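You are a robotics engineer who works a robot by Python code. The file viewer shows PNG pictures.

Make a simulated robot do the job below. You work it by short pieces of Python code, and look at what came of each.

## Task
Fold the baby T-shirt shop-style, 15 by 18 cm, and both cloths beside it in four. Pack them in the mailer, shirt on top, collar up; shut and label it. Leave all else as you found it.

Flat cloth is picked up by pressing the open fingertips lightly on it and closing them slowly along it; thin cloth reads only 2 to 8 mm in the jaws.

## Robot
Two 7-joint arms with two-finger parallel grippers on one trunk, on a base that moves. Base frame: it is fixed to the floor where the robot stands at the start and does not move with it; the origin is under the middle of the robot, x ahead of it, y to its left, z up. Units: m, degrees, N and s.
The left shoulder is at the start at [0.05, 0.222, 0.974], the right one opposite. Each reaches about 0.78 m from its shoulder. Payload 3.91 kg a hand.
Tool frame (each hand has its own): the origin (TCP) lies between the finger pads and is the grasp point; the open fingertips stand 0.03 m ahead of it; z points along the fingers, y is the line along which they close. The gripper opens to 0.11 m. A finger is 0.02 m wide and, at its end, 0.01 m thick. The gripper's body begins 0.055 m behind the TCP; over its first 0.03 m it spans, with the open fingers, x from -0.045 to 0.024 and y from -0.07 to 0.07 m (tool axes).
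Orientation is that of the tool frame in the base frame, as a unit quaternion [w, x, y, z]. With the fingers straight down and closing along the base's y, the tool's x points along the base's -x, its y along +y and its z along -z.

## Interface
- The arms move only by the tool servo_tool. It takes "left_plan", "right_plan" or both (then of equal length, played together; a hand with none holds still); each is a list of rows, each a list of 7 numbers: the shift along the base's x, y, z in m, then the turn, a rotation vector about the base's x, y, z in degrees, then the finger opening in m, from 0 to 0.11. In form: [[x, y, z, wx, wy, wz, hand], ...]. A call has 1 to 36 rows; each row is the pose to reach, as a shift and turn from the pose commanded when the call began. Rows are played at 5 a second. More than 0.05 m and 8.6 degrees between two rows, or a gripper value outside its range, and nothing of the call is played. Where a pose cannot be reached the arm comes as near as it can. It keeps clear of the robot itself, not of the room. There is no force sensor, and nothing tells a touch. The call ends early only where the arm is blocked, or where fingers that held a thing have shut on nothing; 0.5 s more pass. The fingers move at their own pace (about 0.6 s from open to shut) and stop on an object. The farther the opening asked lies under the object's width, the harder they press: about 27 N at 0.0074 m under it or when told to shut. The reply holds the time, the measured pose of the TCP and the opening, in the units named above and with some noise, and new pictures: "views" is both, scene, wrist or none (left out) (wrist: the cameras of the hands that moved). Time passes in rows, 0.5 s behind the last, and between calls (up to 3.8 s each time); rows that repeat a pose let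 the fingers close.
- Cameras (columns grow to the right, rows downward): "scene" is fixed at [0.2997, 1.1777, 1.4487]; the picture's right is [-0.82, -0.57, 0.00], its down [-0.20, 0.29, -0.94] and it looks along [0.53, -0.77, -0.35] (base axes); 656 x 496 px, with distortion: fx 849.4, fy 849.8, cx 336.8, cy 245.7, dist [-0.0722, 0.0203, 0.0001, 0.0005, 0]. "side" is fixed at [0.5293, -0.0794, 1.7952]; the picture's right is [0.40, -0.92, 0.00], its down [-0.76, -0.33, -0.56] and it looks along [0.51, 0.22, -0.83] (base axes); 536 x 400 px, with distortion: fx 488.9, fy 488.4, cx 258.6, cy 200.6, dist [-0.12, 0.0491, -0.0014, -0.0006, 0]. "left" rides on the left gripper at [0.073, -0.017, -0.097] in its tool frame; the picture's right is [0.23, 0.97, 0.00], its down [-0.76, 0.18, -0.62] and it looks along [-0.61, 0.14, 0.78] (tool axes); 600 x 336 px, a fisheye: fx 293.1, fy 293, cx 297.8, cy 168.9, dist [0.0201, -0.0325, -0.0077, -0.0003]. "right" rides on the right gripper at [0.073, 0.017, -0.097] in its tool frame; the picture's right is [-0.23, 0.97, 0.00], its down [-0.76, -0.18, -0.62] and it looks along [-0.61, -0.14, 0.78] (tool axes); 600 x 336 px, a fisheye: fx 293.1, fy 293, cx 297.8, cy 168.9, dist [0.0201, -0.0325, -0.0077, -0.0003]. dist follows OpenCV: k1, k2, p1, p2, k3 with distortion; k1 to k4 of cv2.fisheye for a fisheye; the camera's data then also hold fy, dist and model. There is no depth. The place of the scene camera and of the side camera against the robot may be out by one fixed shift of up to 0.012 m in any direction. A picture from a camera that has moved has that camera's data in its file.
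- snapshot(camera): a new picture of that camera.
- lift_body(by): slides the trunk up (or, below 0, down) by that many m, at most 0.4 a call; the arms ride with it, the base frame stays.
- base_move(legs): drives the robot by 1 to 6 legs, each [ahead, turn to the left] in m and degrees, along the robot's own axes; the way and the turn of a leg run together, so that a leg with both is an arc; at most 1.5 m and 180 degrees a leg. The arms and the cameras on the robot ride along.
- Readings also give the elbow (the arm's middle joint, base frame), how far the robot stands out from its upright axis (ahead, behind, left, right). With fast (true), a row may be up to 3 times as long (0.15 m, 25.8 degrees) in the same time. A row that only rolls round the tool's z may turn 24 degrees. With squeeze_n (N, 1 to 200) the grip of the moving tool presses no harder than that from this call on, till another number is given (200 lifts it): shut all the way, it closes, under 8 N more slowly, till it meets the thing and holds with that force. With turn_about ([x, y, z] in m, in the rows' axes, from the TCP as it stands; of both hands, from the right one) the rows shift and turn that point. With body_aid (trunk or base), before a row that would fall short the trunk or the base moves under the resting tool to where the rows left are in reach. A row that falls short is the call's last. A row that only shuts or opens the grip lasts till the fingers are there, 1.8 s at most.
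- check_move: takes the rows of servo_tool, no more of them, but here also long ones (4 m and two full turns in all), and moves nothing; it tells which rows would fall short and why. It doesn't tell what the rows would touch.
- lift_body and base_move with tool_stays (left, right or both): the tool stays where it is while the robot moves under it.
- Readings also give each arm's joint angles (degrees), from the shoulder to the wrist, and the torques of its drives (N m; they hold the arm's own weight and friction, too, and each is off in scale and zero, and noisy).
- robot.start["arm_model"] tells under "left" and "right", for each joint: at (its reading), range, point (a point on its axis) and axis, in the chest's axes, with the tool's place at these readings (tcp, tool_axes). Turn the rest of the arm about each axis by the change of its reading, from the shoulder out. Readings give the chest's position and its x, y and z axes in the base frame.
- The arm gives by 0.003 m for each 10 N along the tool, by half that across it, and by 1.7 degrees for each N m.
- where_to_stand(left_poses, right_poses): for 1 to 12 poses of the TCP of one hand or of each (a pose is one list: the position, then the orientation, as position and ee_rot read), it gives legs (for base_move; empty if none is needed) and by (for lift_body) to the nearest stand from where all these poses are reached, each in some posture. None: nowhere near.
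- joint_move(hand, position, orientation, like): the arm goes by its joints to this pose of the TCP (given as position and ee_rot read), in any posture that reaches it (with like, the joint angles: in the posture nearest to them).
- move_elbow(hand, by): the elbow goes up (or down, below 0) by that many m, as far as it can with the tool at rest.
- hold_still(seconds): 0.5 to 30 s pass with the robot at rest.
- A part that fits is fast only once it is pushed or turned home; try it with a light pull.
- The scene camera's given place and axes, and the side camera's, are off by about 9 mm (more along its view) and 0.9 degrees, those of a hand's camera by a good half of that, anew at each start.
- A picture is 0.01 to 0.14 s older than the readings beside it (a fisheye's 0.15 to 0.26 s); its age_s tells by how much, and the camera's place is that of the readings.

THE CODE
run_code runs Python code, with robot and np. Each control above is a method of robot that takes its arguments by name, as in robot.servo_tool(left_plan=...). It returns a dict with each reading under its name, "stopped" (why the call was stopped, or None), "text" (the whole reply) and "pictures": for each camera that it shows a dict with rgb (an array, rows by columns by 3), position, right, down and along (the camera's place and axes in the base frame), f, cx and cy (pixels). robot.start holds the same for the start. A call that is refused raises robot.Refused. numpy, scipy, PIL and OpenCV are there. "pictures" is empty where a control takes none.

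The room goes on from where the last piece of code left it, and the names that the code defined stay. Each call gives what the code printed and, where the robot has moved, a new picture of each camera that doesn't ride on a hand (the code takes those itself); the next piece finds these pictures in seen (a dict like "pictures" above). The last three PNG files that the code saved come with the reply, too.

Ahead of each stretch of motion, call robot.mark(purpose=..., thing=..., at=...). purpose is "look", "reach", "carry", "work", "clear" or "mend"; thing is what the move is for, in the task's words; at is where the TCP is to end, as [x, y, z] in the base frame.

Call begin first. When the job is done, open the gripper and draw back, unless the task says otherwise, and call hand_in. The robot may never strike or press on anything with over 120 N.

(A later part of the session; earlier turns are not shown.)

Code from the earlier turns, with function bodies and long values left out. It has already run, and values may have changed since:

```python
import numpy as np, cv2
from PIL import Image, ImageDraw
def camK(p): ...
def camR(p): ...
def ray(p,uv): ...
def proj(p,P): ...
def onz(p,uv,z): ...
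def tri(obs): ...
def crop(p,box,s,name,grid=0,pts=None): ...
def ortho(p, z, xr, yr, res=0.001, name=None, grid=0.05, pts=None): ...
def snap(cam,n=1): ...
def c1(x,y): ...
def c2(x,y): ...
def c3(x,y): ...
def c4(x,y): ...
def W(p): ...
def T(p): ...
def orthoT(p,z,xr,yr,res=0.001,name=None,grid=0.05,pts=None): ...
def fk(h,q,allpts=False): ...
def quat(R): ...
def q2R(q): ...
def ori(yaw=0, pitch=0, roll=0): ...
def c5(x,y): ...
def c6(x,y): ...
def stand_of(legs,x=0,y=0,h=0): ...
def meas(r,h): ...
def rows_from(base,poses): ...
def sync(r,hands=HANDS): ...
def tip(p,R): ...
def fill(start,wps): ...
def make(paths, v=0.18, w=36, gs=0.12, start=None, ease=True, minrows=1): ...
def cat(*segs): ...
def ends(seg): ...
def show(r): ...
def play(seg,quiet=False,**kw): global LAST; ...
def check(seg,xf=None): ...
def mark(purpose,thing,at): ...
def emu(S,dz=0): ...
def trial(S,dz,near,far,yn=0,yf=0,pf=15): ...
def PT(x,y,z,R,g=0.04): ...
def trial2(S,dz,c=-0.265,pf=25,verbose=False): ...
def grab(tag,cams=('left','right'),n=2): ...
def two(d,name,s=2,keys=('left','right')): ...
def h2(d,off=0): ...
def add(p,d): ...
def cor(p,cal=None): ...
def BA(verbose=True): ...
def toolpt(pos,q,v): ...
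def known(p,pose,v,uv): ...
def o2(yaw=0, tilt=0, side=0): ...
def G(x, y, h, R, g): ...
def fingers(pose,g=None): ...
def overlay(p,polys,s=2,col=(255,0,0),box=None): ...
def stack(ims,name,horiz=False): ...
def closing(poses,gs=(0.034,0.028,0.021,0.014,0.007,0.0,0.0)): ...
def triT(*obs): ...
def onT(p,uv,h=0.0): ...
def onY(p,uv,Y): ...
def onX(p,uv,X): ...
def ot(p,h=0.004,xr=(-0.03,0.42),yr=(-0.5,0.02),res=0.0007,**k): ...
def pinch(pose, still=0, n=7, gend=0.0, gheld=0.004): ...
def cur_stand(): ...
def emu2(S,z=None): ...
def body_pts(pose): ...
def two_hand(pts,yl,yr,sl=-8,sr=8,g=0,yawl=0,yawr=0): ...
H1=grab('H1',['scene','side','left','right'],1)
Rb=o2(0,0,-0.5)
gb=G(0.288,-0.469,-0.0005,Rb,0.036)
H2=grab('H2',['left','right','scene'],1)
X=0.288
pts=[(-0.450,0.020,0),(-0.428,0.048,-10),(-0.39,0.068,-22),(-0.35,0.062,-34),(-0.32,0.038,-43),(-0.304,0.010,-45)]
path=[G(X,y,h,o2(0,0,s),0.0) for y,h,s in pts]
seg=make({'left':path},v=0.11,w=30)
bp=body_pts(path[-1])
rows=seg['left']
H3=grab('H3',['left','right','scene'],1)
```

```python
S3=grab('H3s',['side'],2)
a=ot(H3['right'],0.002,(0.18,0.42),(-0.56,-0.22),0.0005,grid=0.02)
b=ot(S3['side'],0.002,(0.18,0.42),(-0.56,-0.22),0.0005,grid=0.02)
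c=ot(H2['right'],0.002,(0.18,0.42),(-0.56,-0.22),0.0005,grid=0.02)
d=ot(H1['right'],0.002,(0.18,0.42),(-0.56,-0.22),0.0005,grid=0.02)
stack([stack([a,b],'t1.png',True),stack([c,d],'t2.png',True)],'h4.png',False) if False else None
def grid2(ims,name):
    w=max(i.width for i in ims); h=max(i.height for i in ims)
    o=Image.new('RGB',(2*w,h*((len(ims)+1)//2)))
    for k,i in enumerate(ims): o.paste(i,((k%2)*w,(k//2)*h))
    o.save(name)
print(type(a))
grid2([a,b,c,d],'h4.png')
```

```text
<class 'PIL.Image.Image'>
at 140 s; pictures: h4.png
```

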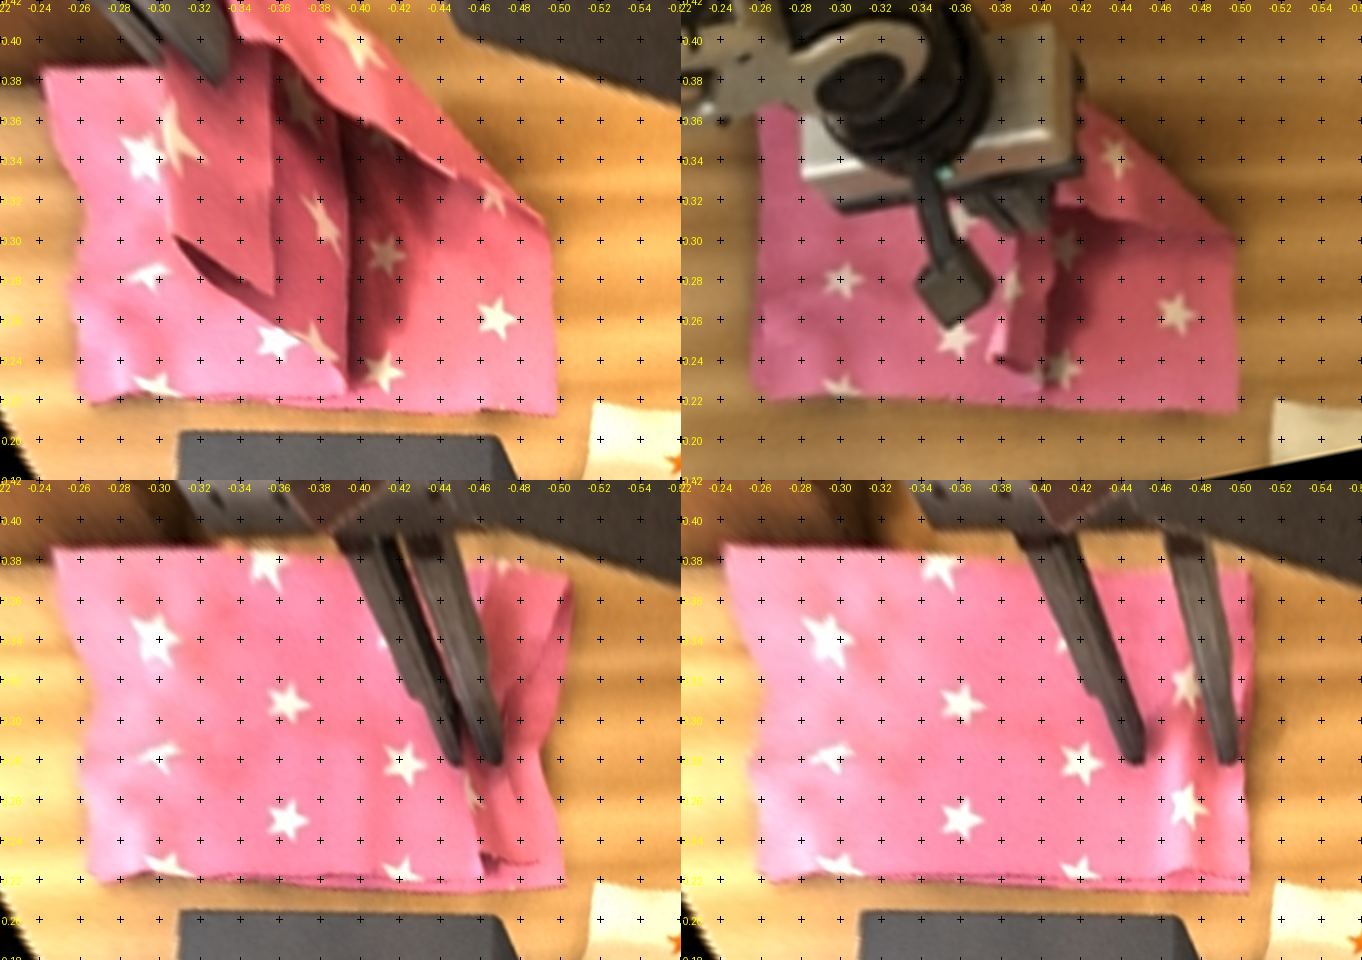

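```python
X=0.288; Yi=-0.441   # inner finger's face
mark('mend','pink cloth',[X,Yi-0.025,0.812])
back=[G(X,-0.425,0.048,o2(0,0,-10),0.0),G(X,-0.452,0.02,o2(0,0,-2),0.0),G(X,Yi-0.0012,0.0032,o2(0,0,-0.5),0.0)]
seg=make({'left':back},v=0.11,w=30)
op=[G(X,Yi-g/2,0.0032,o2(0,0,-0.5),g) for g in (0.012,0.024,0.038,0.051)]
seg={'left':seg['left']+op}
print(len(seg['left']),check(seg)['text'])
r=play(seg)
H5=grab('H5',['left','right'],1)
two(H5,'h5a.png',2,('left','right'))
a=ot(H5['right'],0.003,(0.18,0.42),(-0.56,-0.22),0.0005,grid=0.02)
b=ot(H5['left'],0.003,(0.18,0.42),(-0.56,-0.22),0.0005,grid=0.02)
grid2([a,b],'h5b.png')
```

```text
11 every row is in reach
left tcp [ 0.2882 -0.4661  0.8135] tip [ 0.2882 -0.4663  0.7835] err mm [0.2 0.2 1. ] 0.1deg grip 0.0507 q [88.9, 0.0, -114.0, 55.7, 103.2, -69.3, 71.7] tau [10.06, -1.52, 2.12, -0.92, 0.29, 0.11, -0.06]
right tcp [ 0.0695 -0.5998  0.944 ] tip [ 0.0696 -0.5997  0.914 ] err mm [-0.5  0.2 -0. ] 0.4deg grip 0.041 q [124.4, 50.6, -125.6, 124.3, -76.3, 71.9, -115.3] tau [5.31, -1.13, 3.12, -0.19, -0.18, 0.1, -0.01]
t 142.7 stopped None chest [-0.2092 -0.2993  1.1131]
at 143 s; pictures: scene, side, h5a.png, h5b.png
```

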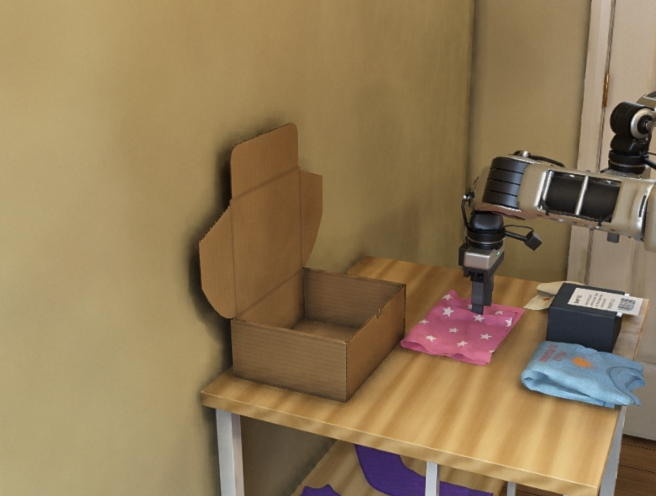

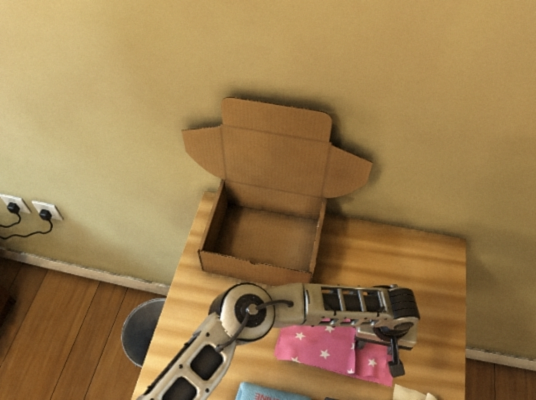

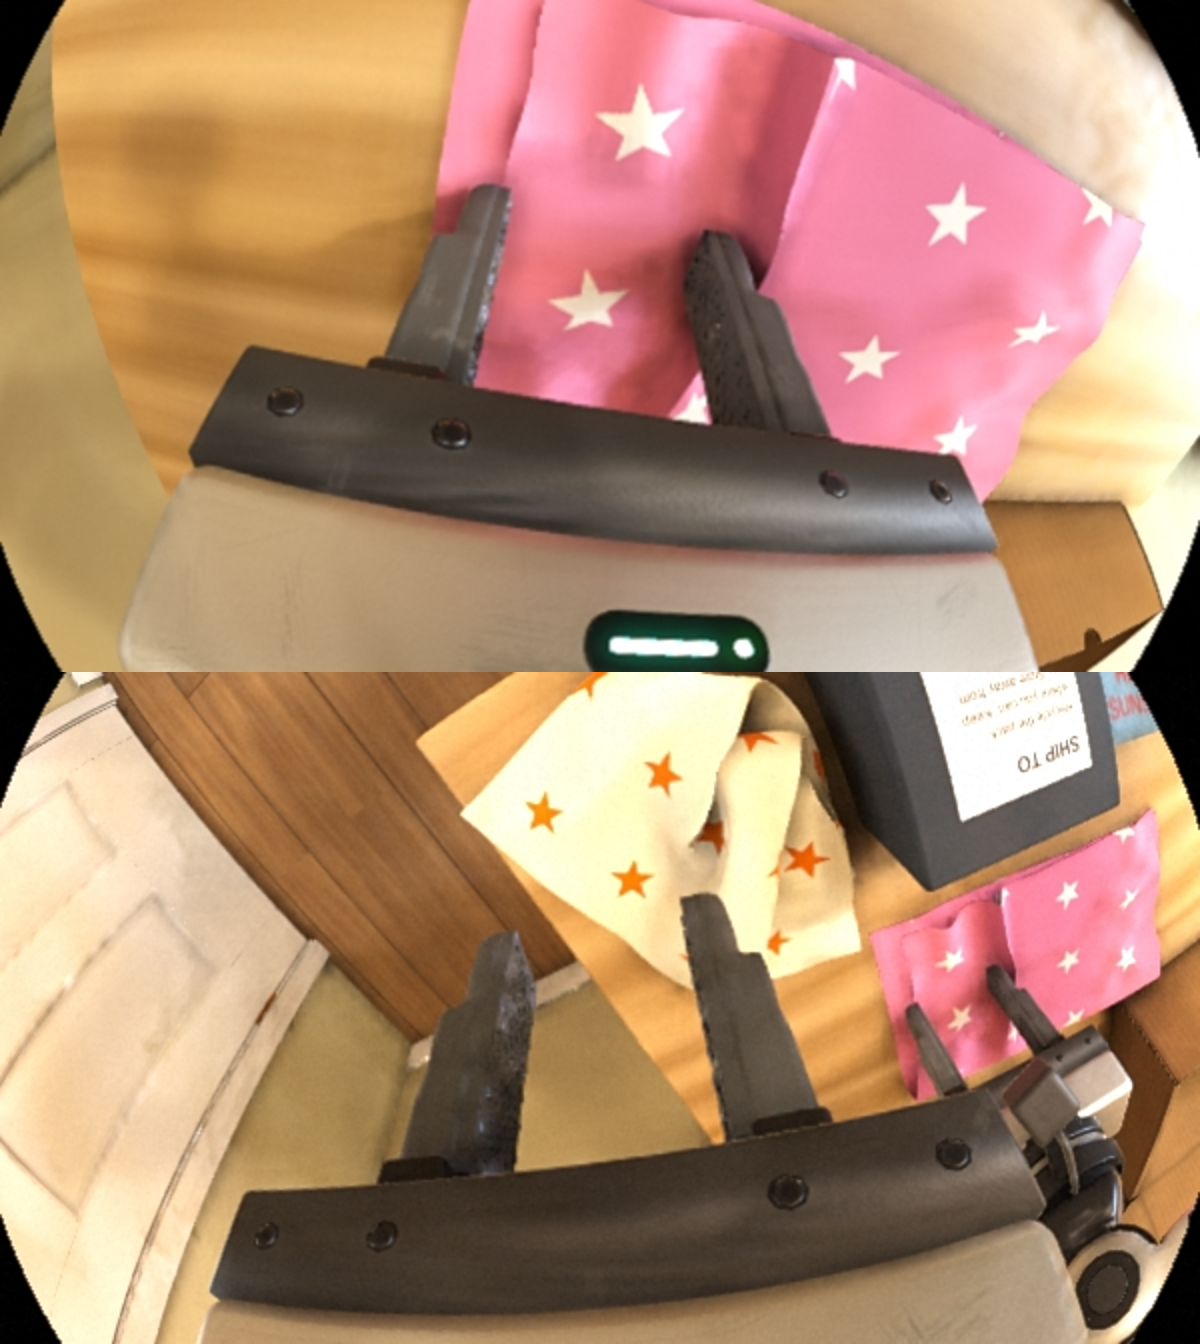

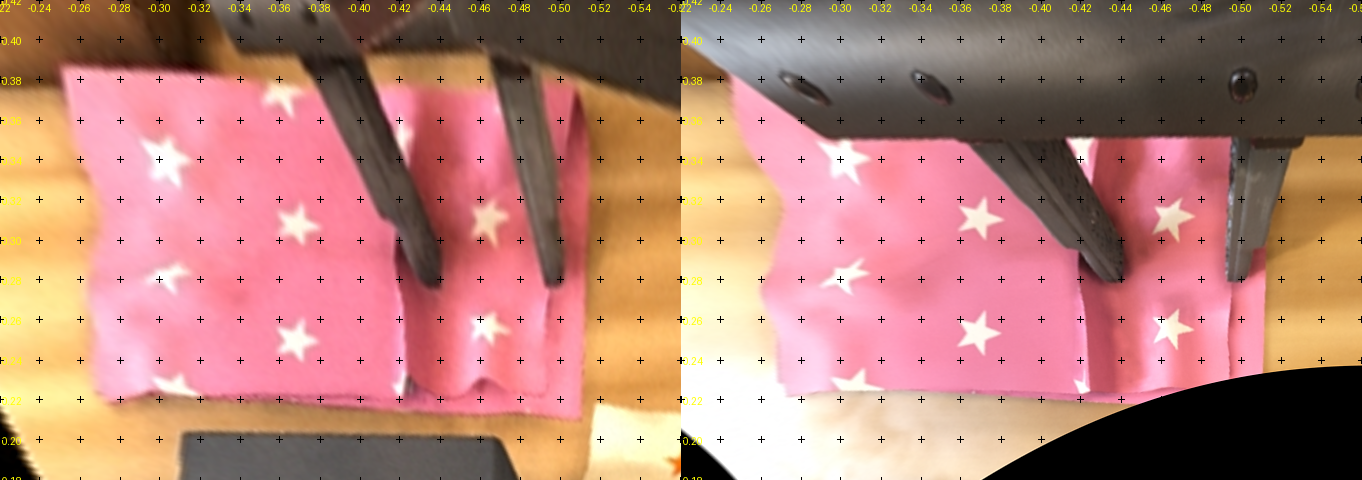

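```python
Yi=-0.450
def pinch2(X,Yi,g0,h,step=0.0011,n=10,yaw=0,bias=0.25):
    # inner (+y) finger still on a stack `step` higher than the outer one; roll follows the opening
    out=[]; u=o2(yaw)[:,1]
    for g in list(np.linspace(g0,0.008,n))+[0,0]:
        gg=max(g,0.005); s=min(np.degrees(step/(max(gg,0.012)+0.01))+bias,3.2)
        c=np.array([X,Yi,0])-u*gg/2
        p,R,_=G(c[0],c[1],h,o2(yaw,0,s),gg); out.append((p,R,float(g)))
    return out
pre=[G(X,-0.4455-0.026,0.0032,o2(0,0,-0.5),0.052),G(X,Yi-0.027,0.0032,o2(0,0,-0.3),0.054),G(X,Yi-0.027,0.001,o2(0,0,1.0),0.054)]
seg={'left':pre+pinch2(X,Yi,0.054,0.0,n=11)}
print(len(seg['left']),check(seg)['text'])
r=play(seg)
H6=grab('H6',['left','right'],1)
two(H6,'h6a.png',2,('left','right'))
a=ot(H6['right'],0.003,(0.18,0.42),(-0.56,-0.22),0.0005,grid=0.02)
b=ot(H6['left'],0.003,(0.18,0.42),(-0.56,-0.22),0.0005,grid=0.02)
grid2([a,b],'h6b.png')
```

```text
16 every row is in reach
left tcp [ 0.2877 -0.4561  0.8132] tip [ 0.2877 -0.4547  0.7832] err mm [-0.3 -2.   3.6] 0.5deg grip 0.0102 q [88.8, -0.1, -114.0, 55.6, 102.3, -72.2, 71.7] tau [8.04, -0.05, 0.56, -0.92, 0.13, -0.43, -0.12]
right tcp [ 0.0693 -0.5998  0.9441] tip [ 0.0694 -0.5998  0.9141] err mm [-0.7  0.2  0.1] 0.4deg grip 0.041 q [124.4, 50.6, -125.6, 124.3, -76.3, 71.9, -115.3] tau [5.35, -0.89, 2.79, -0.38, -0.2, 0.07, 0.0]
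t 146.2 stopped None chest [-0.2096 -0.2994  1.1131]
at 146 s; pictures: scene, side, h6a.png, h6b.png
```

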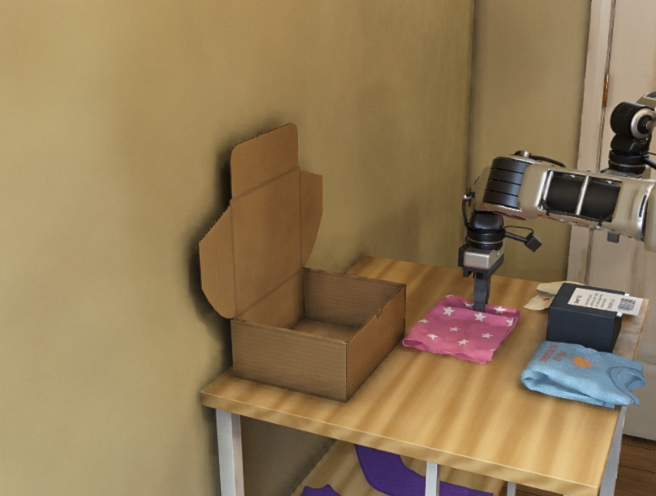

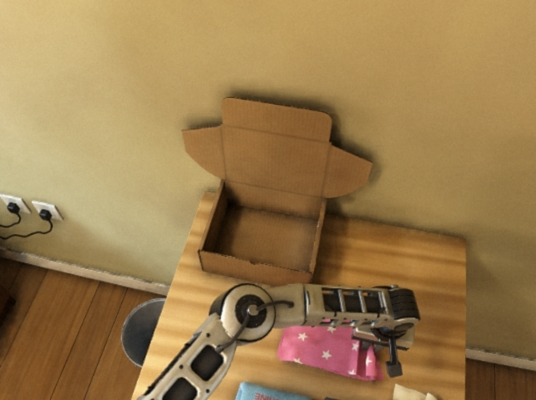

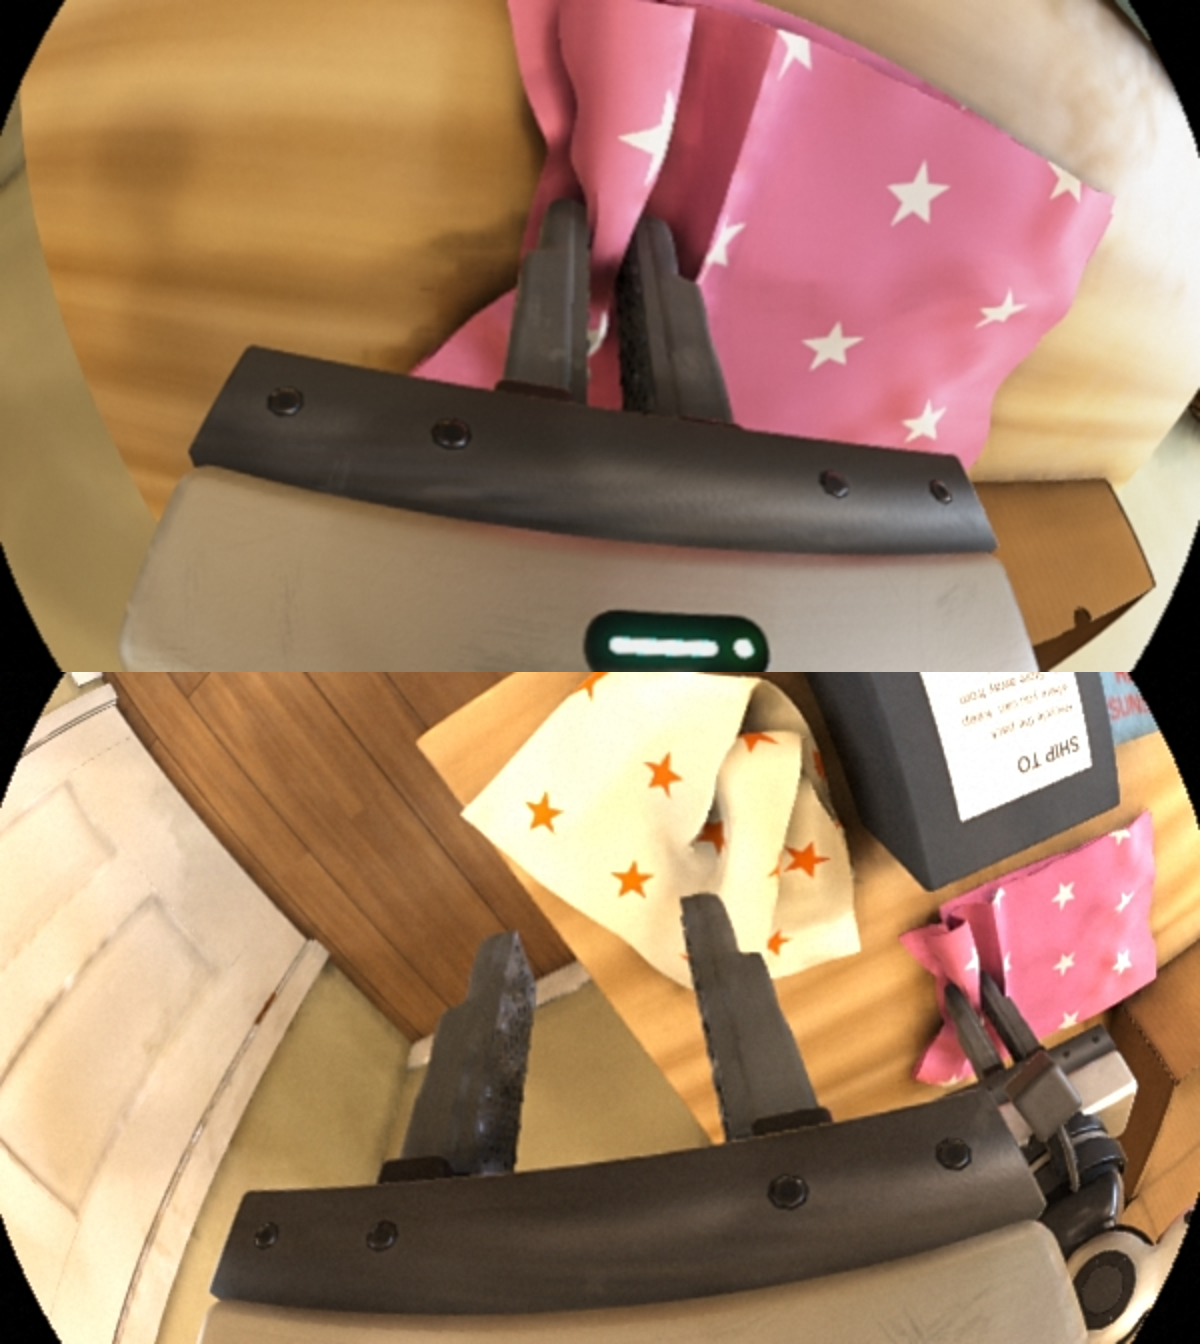

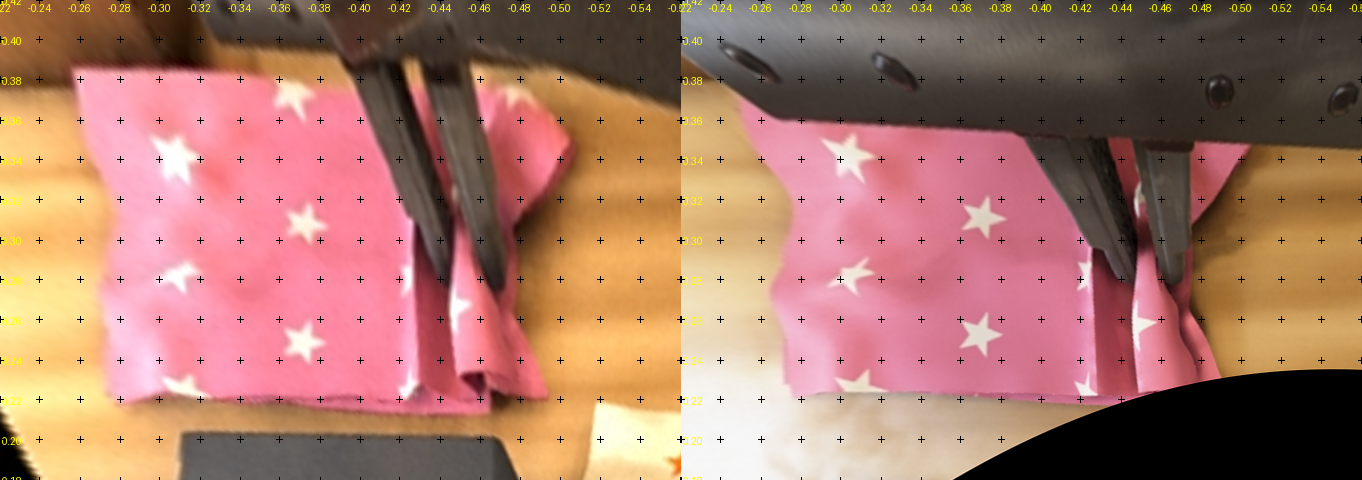

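```python
mark('work','pink cloth',[0.288,-0.32,0.82])
pts=[(-0.450,0.018,0),(-0.432,0.042,-10),(-0.40,0.055,-22),(-0.37,0.05,-34),(-0.348,0.032,-42),(-0.340,0.012,-45)]
path=[G(X,y,h,o2(0,0,s),0.0) for y,h,s in pts]
seg=make({'left':path},v=0.10,w=30)
print(len(seg['left']),check(seg)['text'])
r=play(seg)
H7=grab('H7',['left','right','scene','side'],1)
two(H7,'h7a.png',2,('left','right'))
a=ot(H7['right'],0.003,(0.18,0.42),(-0.56,-0.22),0.0005,grid=0.02)
b=ot(H7['side'],0.003,(0.18,0.42),(-0.56,-0.22),0.0005,grid=0.02)
grid2([a,b],'h7b.png')
crop(H7['scene'],(380,240,560,380),6,'h7c.png')
```

```text
11 every row is in reach
left tcp [ 0.288  -0.3189  0.8195] tip [ 0.288  -0.34    0.7982] err mm [ 0.  -0.1  0.2] 0.3deg grip 0.0083 q [76.5, 52.2, -101.7, 96.5, 112.7, -31.6, 41.8] tau [7.7, 0.48, 3.6, 0.71, 0.55, 0.27, -0.13]
right tcp [ 0.0697 -0.5999  0.944 ] tip [ 0.0698 -0.5998  0.914 ] err mm [-0.3  0.1 -0. ] 0.4deg grip 0.041 q [124.6, 50.6, -125.4, 124.3, -76.1, 72.1, -115.4] tau [5.24, -1.37, 2.54, -0.48, -0.26, 0.06, -0.05]
t 149.0 stopped None chest [-0.2091 -0.2994  1.1115]
at 149 s; pictures: scene, side, h7a.png, h7b.png, h7c.png
```

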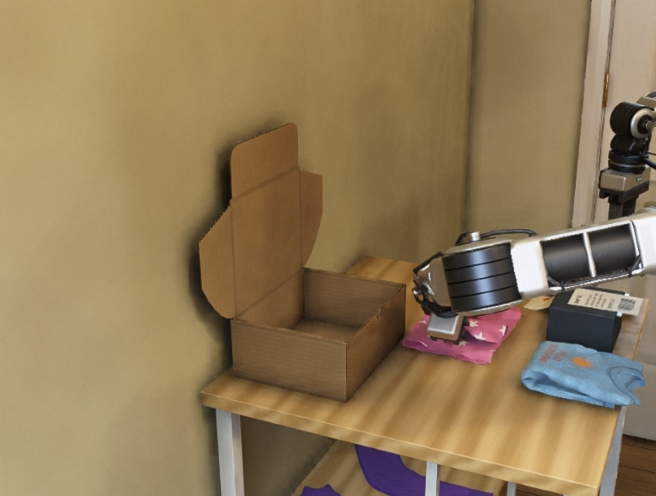

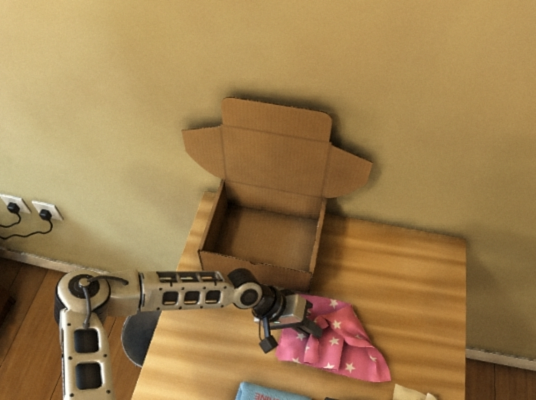

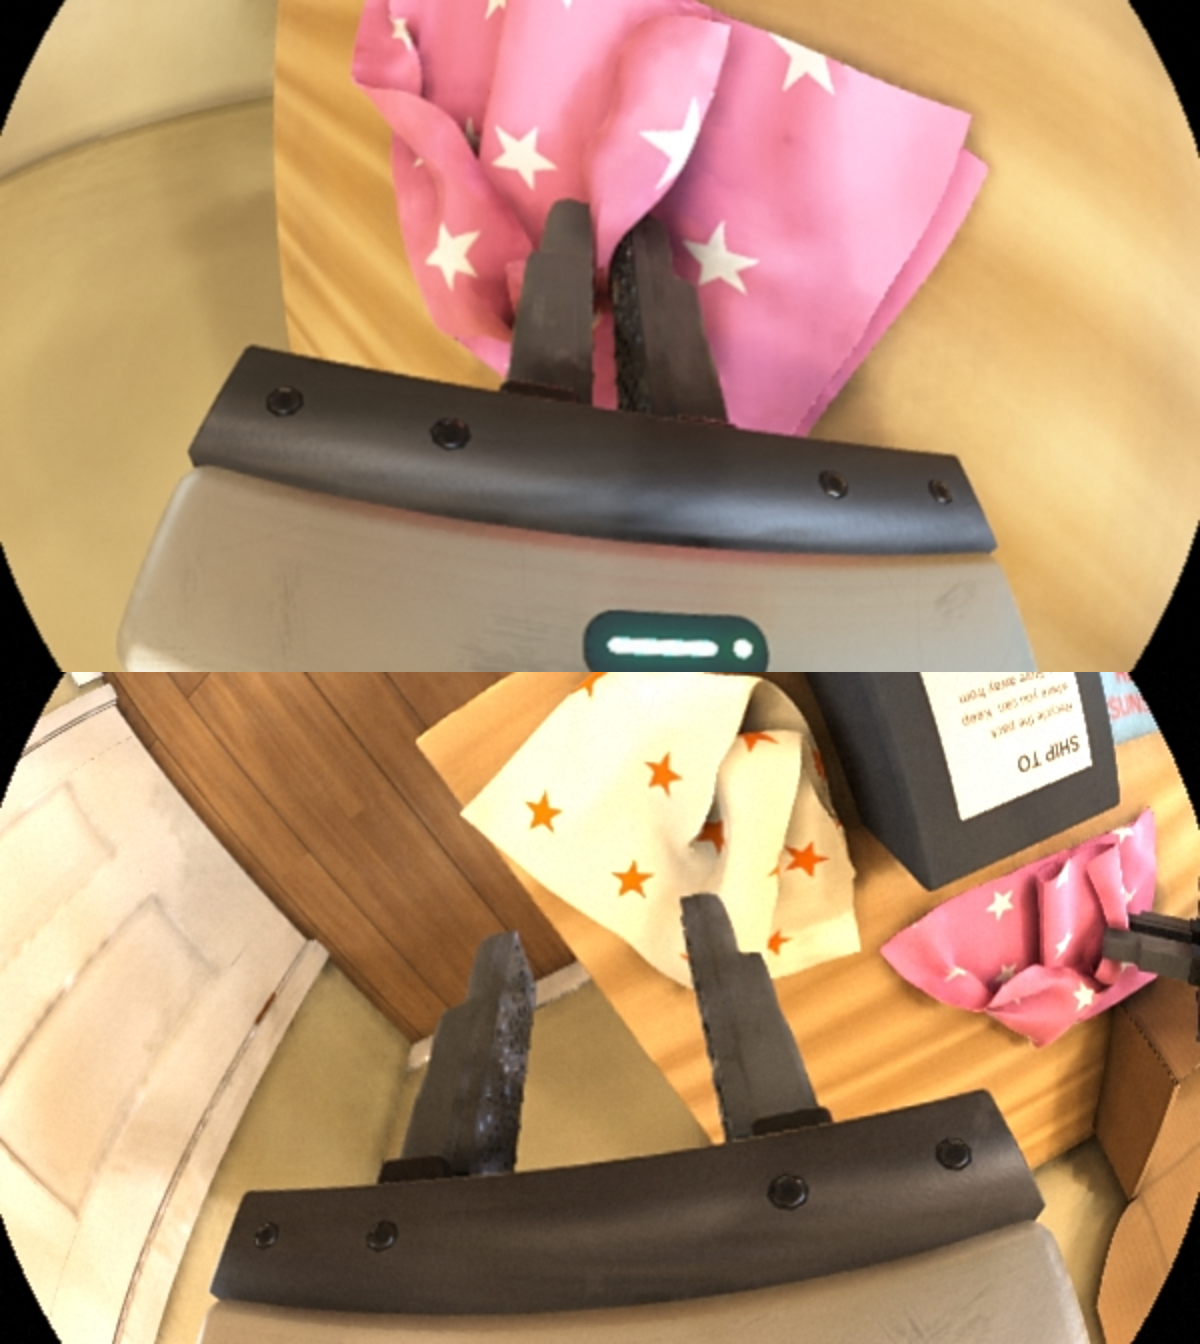

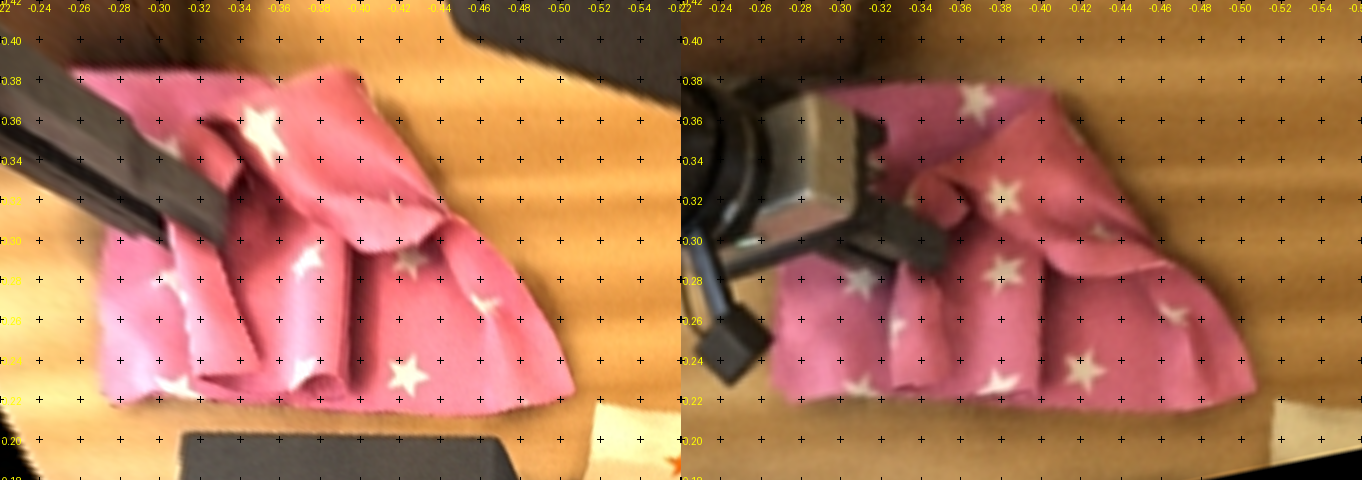

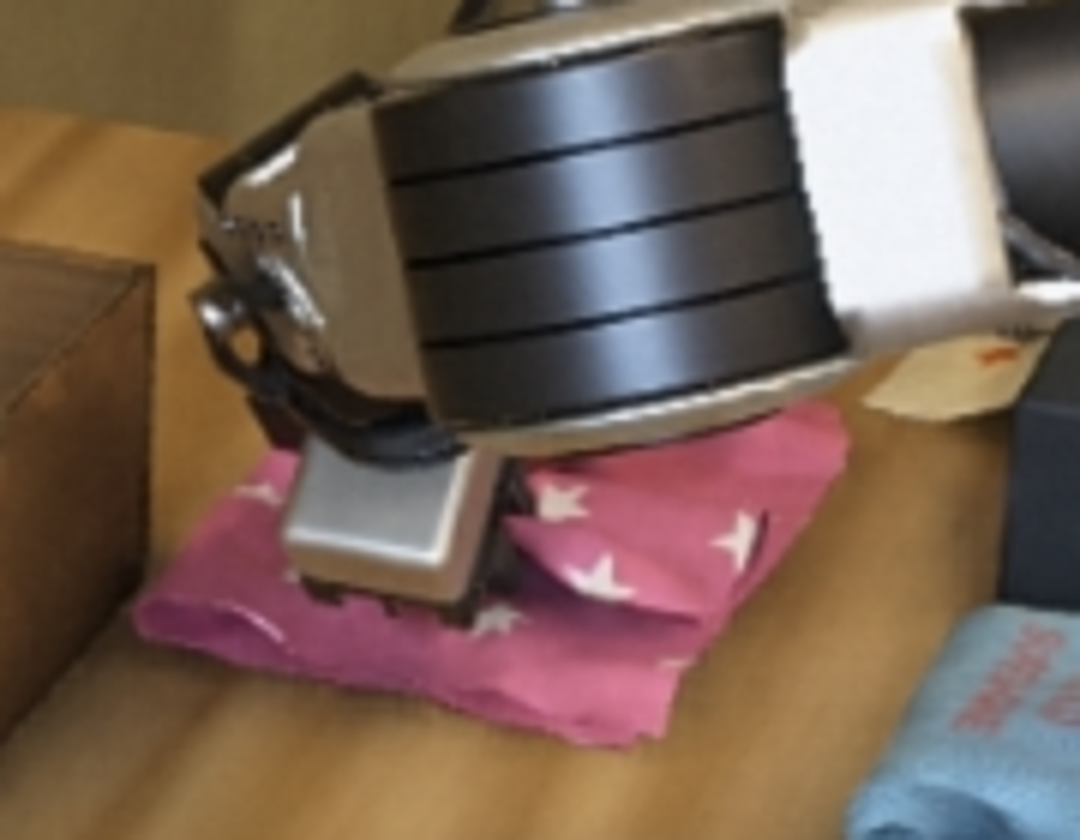

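```python
Rr=o2(10)
gp=G(0.2295,-0.4745,0.0005,Rr,0.036)
path=[G(0.17,-0.53,0.105,o2(-3),0.036),G(0.225,-0.48,0.04,Rr,0.036),G(0.2295,-0.4745,0.012,Rr,0.036)]
seg=make({'right':path},v=0.2,w=40)
full={'right':seg['right']+[G(0.2295,-0.4745,0.004,Rr,0.036),gp,gp]+pinch(gp,1,9)}
print(len(full['right']),check(full)['text'])
for sd,tl in ((0,0),(-20,0),(-30,10),(-45,15),(-45,25)):
    s2=make({'right':[G(0.229,-0.40,0.07,o2(0,tl/2,sd/2),0),G(0.229,-0.32,0.015,o2(0,tl,sd),0)],'left':[G(0.28,-0.2,0.1,o2(0,0,-30),0.03),G(0.25,-0.02,0.2,o2(0,0,-10),0.03)]})
    print(sd,tl,check(s2)['text'][:300])
overlay(H7['right'],fingers(gp),4,box=(400,90,600,210)).save('o1.png')
overlay(H7['side'],fingers(gp),8,box=(300,300,420,400)).save('o2.png')
```

```text
21 every row is in reach
0 0 every row is in reach
-20 0 right hand would fall short: row 14 (row 14: joint 2 at its end (1 is at the shoulder); short by 0.003 m and 0.0 degrees; the last pose is in reach with the trunk moved by -0.05 m; with body_aid the robot looks for a place from which the rows are in reach)
-30 10 right hand would fall short: row 13, 14 (row 13: joint 2 at its end (1 is at the shoulder); short by 0.003 m and 1.0 degrees; no clear posture reaches the last pose from here; it does with the tool turned by [14.0, 4.0, 2.0] degrees about the base axes; with body_aid the robot looks for a place from
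-45 15 right hand would fall short: row 12, 13, 14 (row 12: joint 2 at its end (1 is at the shoulder); short by 0.014 m and 3.0 degrees; no clear posture reaches the last pose from here; it does with the tool turned by [11.0, -4.0, 9.0] degrees about the base axes; with body_aid the robot looks for a place
-45 25 right hand would fall short: row 13, 14 (row 13: joint 2 at its end (1 is at the shoulder); short by 0.014 m and 4.0 degrees; no clear posture reaches the last pose from here; it does with the tool turned by [13.0, 7.0, 4.0] degrees about the base axes; with body_aid the robot looks for a place from
at 149 s; pictures: scene, side, o1.png, o2.png
```

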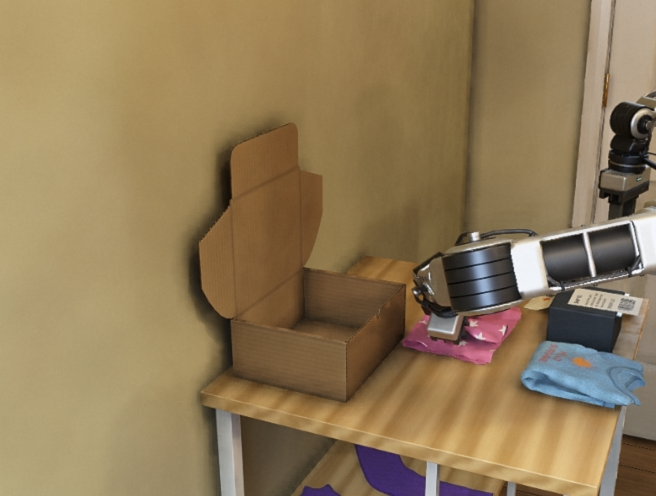

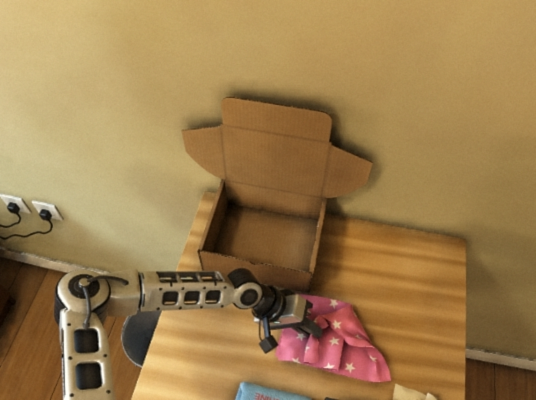

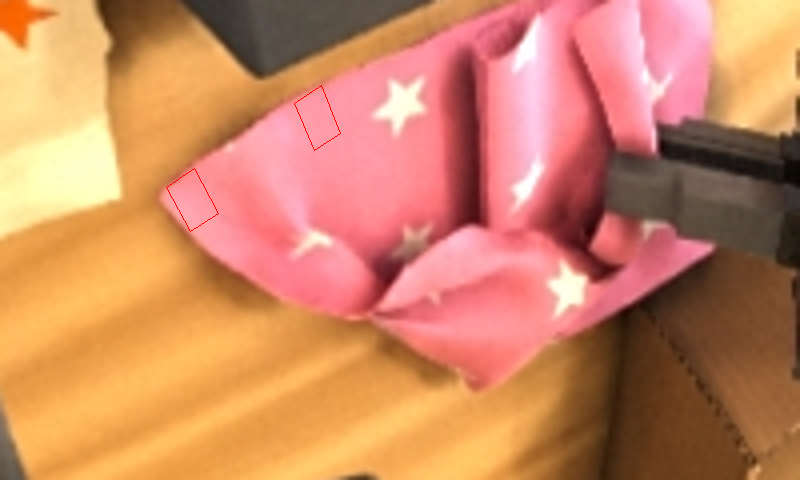

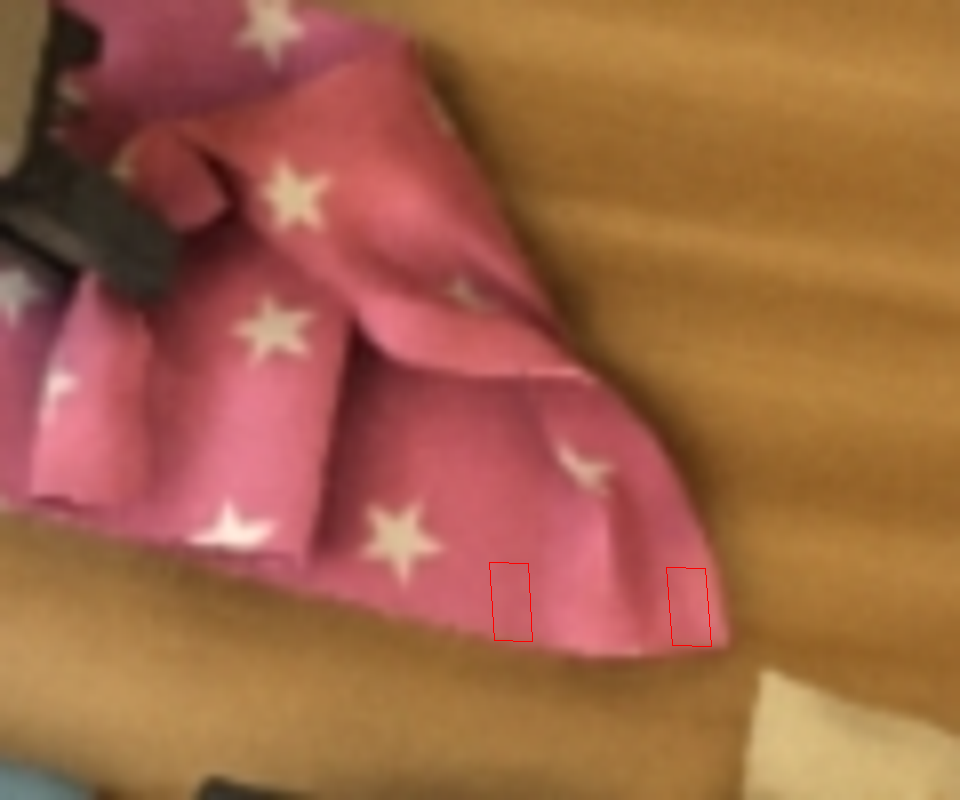

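```python
mark('mend','pink cloth',[0.227,-0.459,0.81])
r=play(full)
H8=grab('H8',['left','right','scene','side'],1)
two(H8,'h8a.png',2,('left','right'))
```

```text
left tcp [ 0.2879 -0.319   0.8195] tip [ 0.2879 -0.3402  0.7982] err mm [-0.1 -0.2  0.2] 0.3deg grip 0.0083 q [76.5, 52.1, -101.7, 96.4, 112.7, -31.6, 41.7] tau [8.33, 0.28, 3.38, 0.76, 0.5, 0.27, -0.08]
right tcp [ 0.2275 -0.4592  0.8118] tip [ 0.2276 -0.4591  0.7818] err mm [ 0.8 -0.5  2.3] 0.3deg grip 0.0026 q [95.7, 8.1, -120.3, 79.7, -78.0, 62.1, -140.9] tau [6.92, 0.52, 2.08, 0.6, -0.04, -0.03, 0.01]
t 153.3 stopped None chest [-0.2093 -0.2993  1.1119]
at 153 s; pictures: scene, side, h8a.png
```

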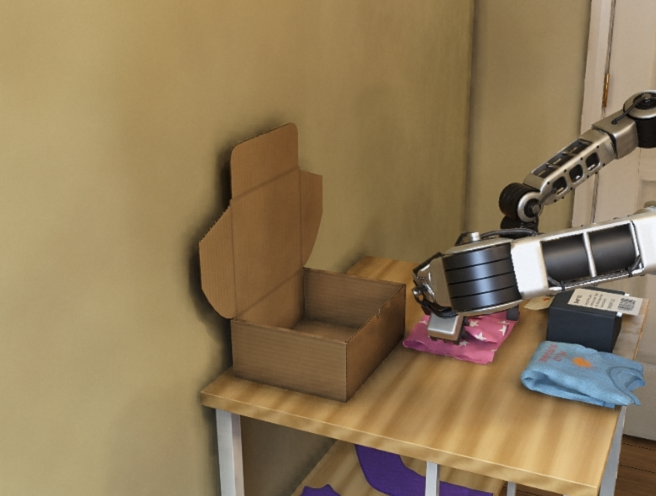

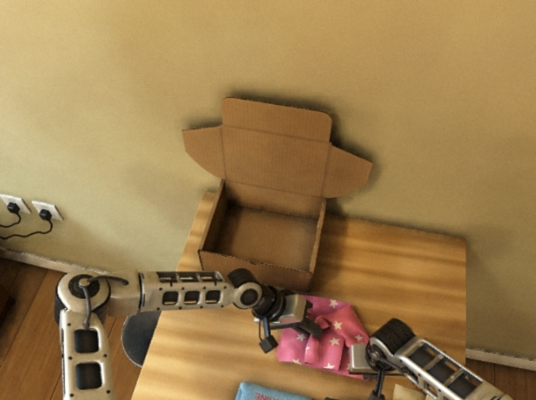

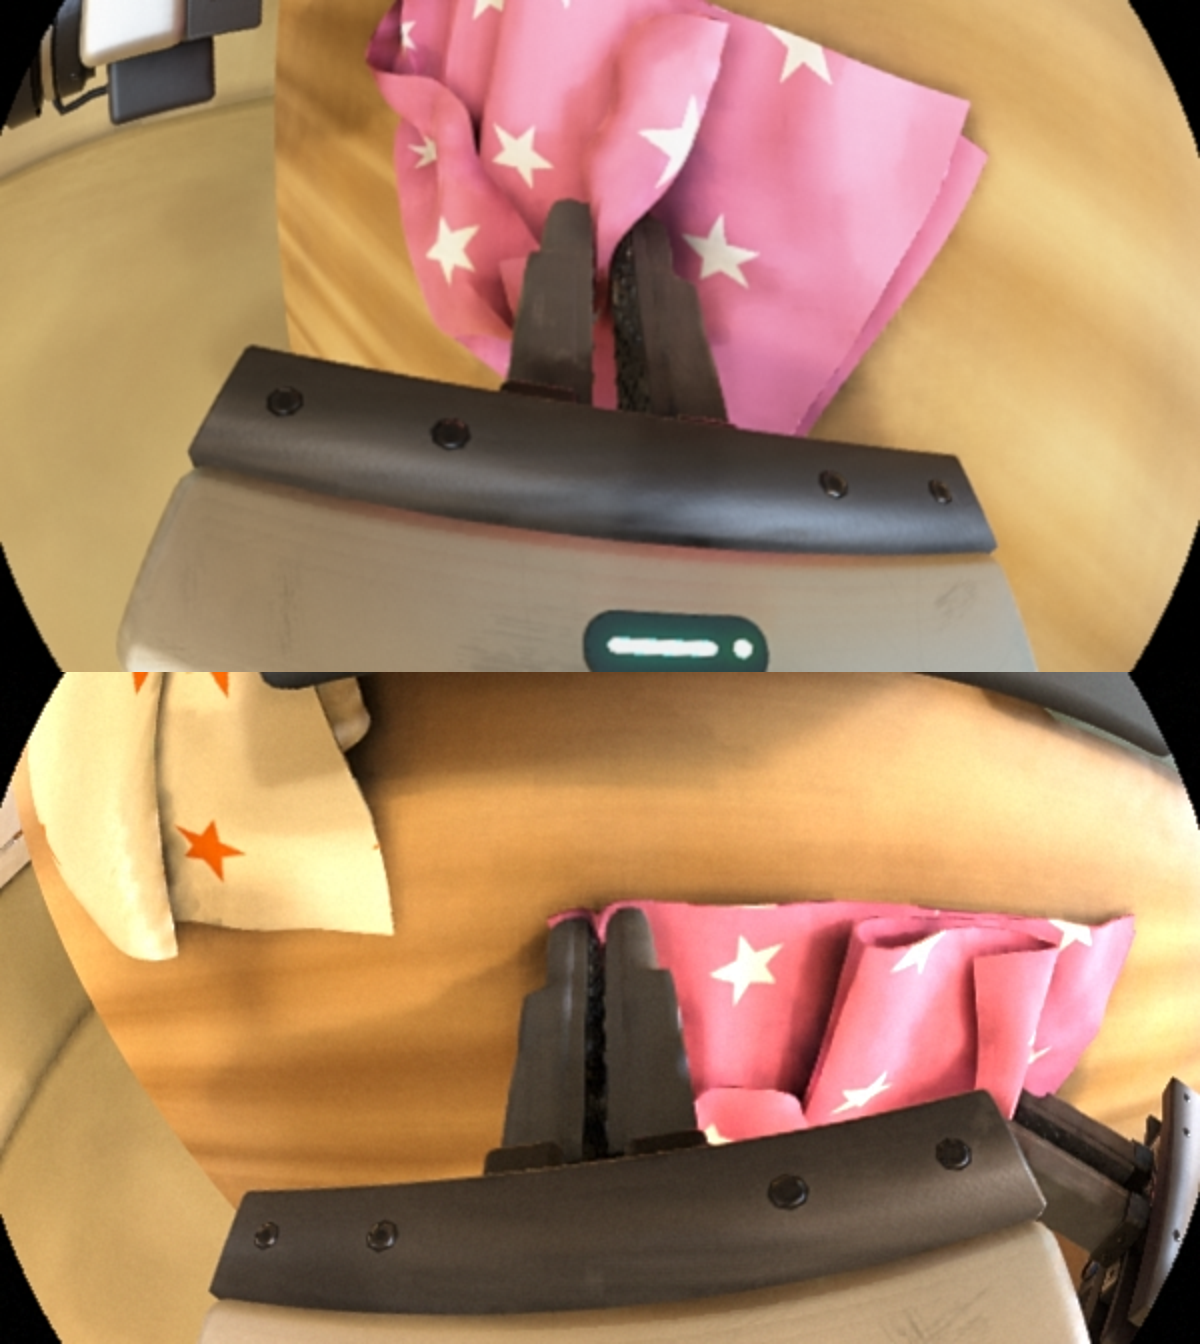

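```python
mark('work','pink cloth',[0.227,-0.41,0.865])
X=0.288
def GL(y,h,s,g,x=X):   # y: place of the lower (+y) finger's face
    R=o2(0,0,s); return G(x,y-g/2*R[1,1],h,R,g)
Lp=[GL(-0.336,0.012,-45,0),GL(-0.333,0.012,-45,0),GL(-0.330,0.012,-45,0),GL(-0.329,0.012,-45,0),GL(-0.329,0.012,-45,0),
    GL(-0.329,0.011,-45,0.014),GL(-0.326,0.011,-45,0.028),GL(-0.318,0.011,-43,0.028),GL(-0.303,0.011,-38,0.026),GL(-0.286,0.011,-33,0.024),GL(-0.268,0.011,-29,0.022),GL(-0.250,0.013,-26,0.022),GL(-0.228,0.022,-24,0.024),GL(-0.20,0.04,-22,0.028,0.285),GL(-0.17,0.06,-20,0.032,0.28),GL(-0.15,0.07,-20,0.036,0.275)]
Rp=[G(0.227,-0.457,0.008,o2(9),0),G(0.227,-0.450,0.022,o2(7,1,-1),0),G(0.227,-0.439,0.036,o2(4,2,-3),0),G(0.227,-0.426,0.047,o2(2,3,-5),0),G(0.227,-0.416,0.052,o2(0,4,-6),0)]
seg={'left':Lp,'right':Rp+[Rp[-1]]*(len(Lp)-len(Rp))}
print(check(seg)['text'])
r=play(seg)
H9=grab('H9',['left','right','scene','side'],1)
two(H9,'h9a.png',2,('left','right'))
crop(H9['scene'],(380,240,560,380),6,'h9c.png')
```

```text
every row is in reach
left tcp [ 0.2747 -0.1572  0.8869] tip [ 0.2747 -0.1674  0.8587] err mm [-0.3 -0.6  0.1] 0.2deg grip 0.0364 q [97.2, 72.5, -107.6, 109.6, 101.0, -63.1, 50.7] tau [5.61, -1.97, 3.13, -0.3, 0.53, 0.11, -0.15]
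right tcp [ 0.2248 -0.4132  0.8622] tip [ 0.2268 -0.4162  0.8324] err mm [-0.1 -0.4 -0.3] 0.3deg grip 0.0026 q [103.1, 0.5, -118.9, 82.7, -78.5, 67.0, -120.9] tau [8.37, 1.61, 2.63, -0.92, -0.36, 0.16, 0.01]
t 157.0 stopped None chest [-0.2091 -0.2995  1.113 ]
at 157 s; pictures: scene, side, h9a.png, h9c.png
```

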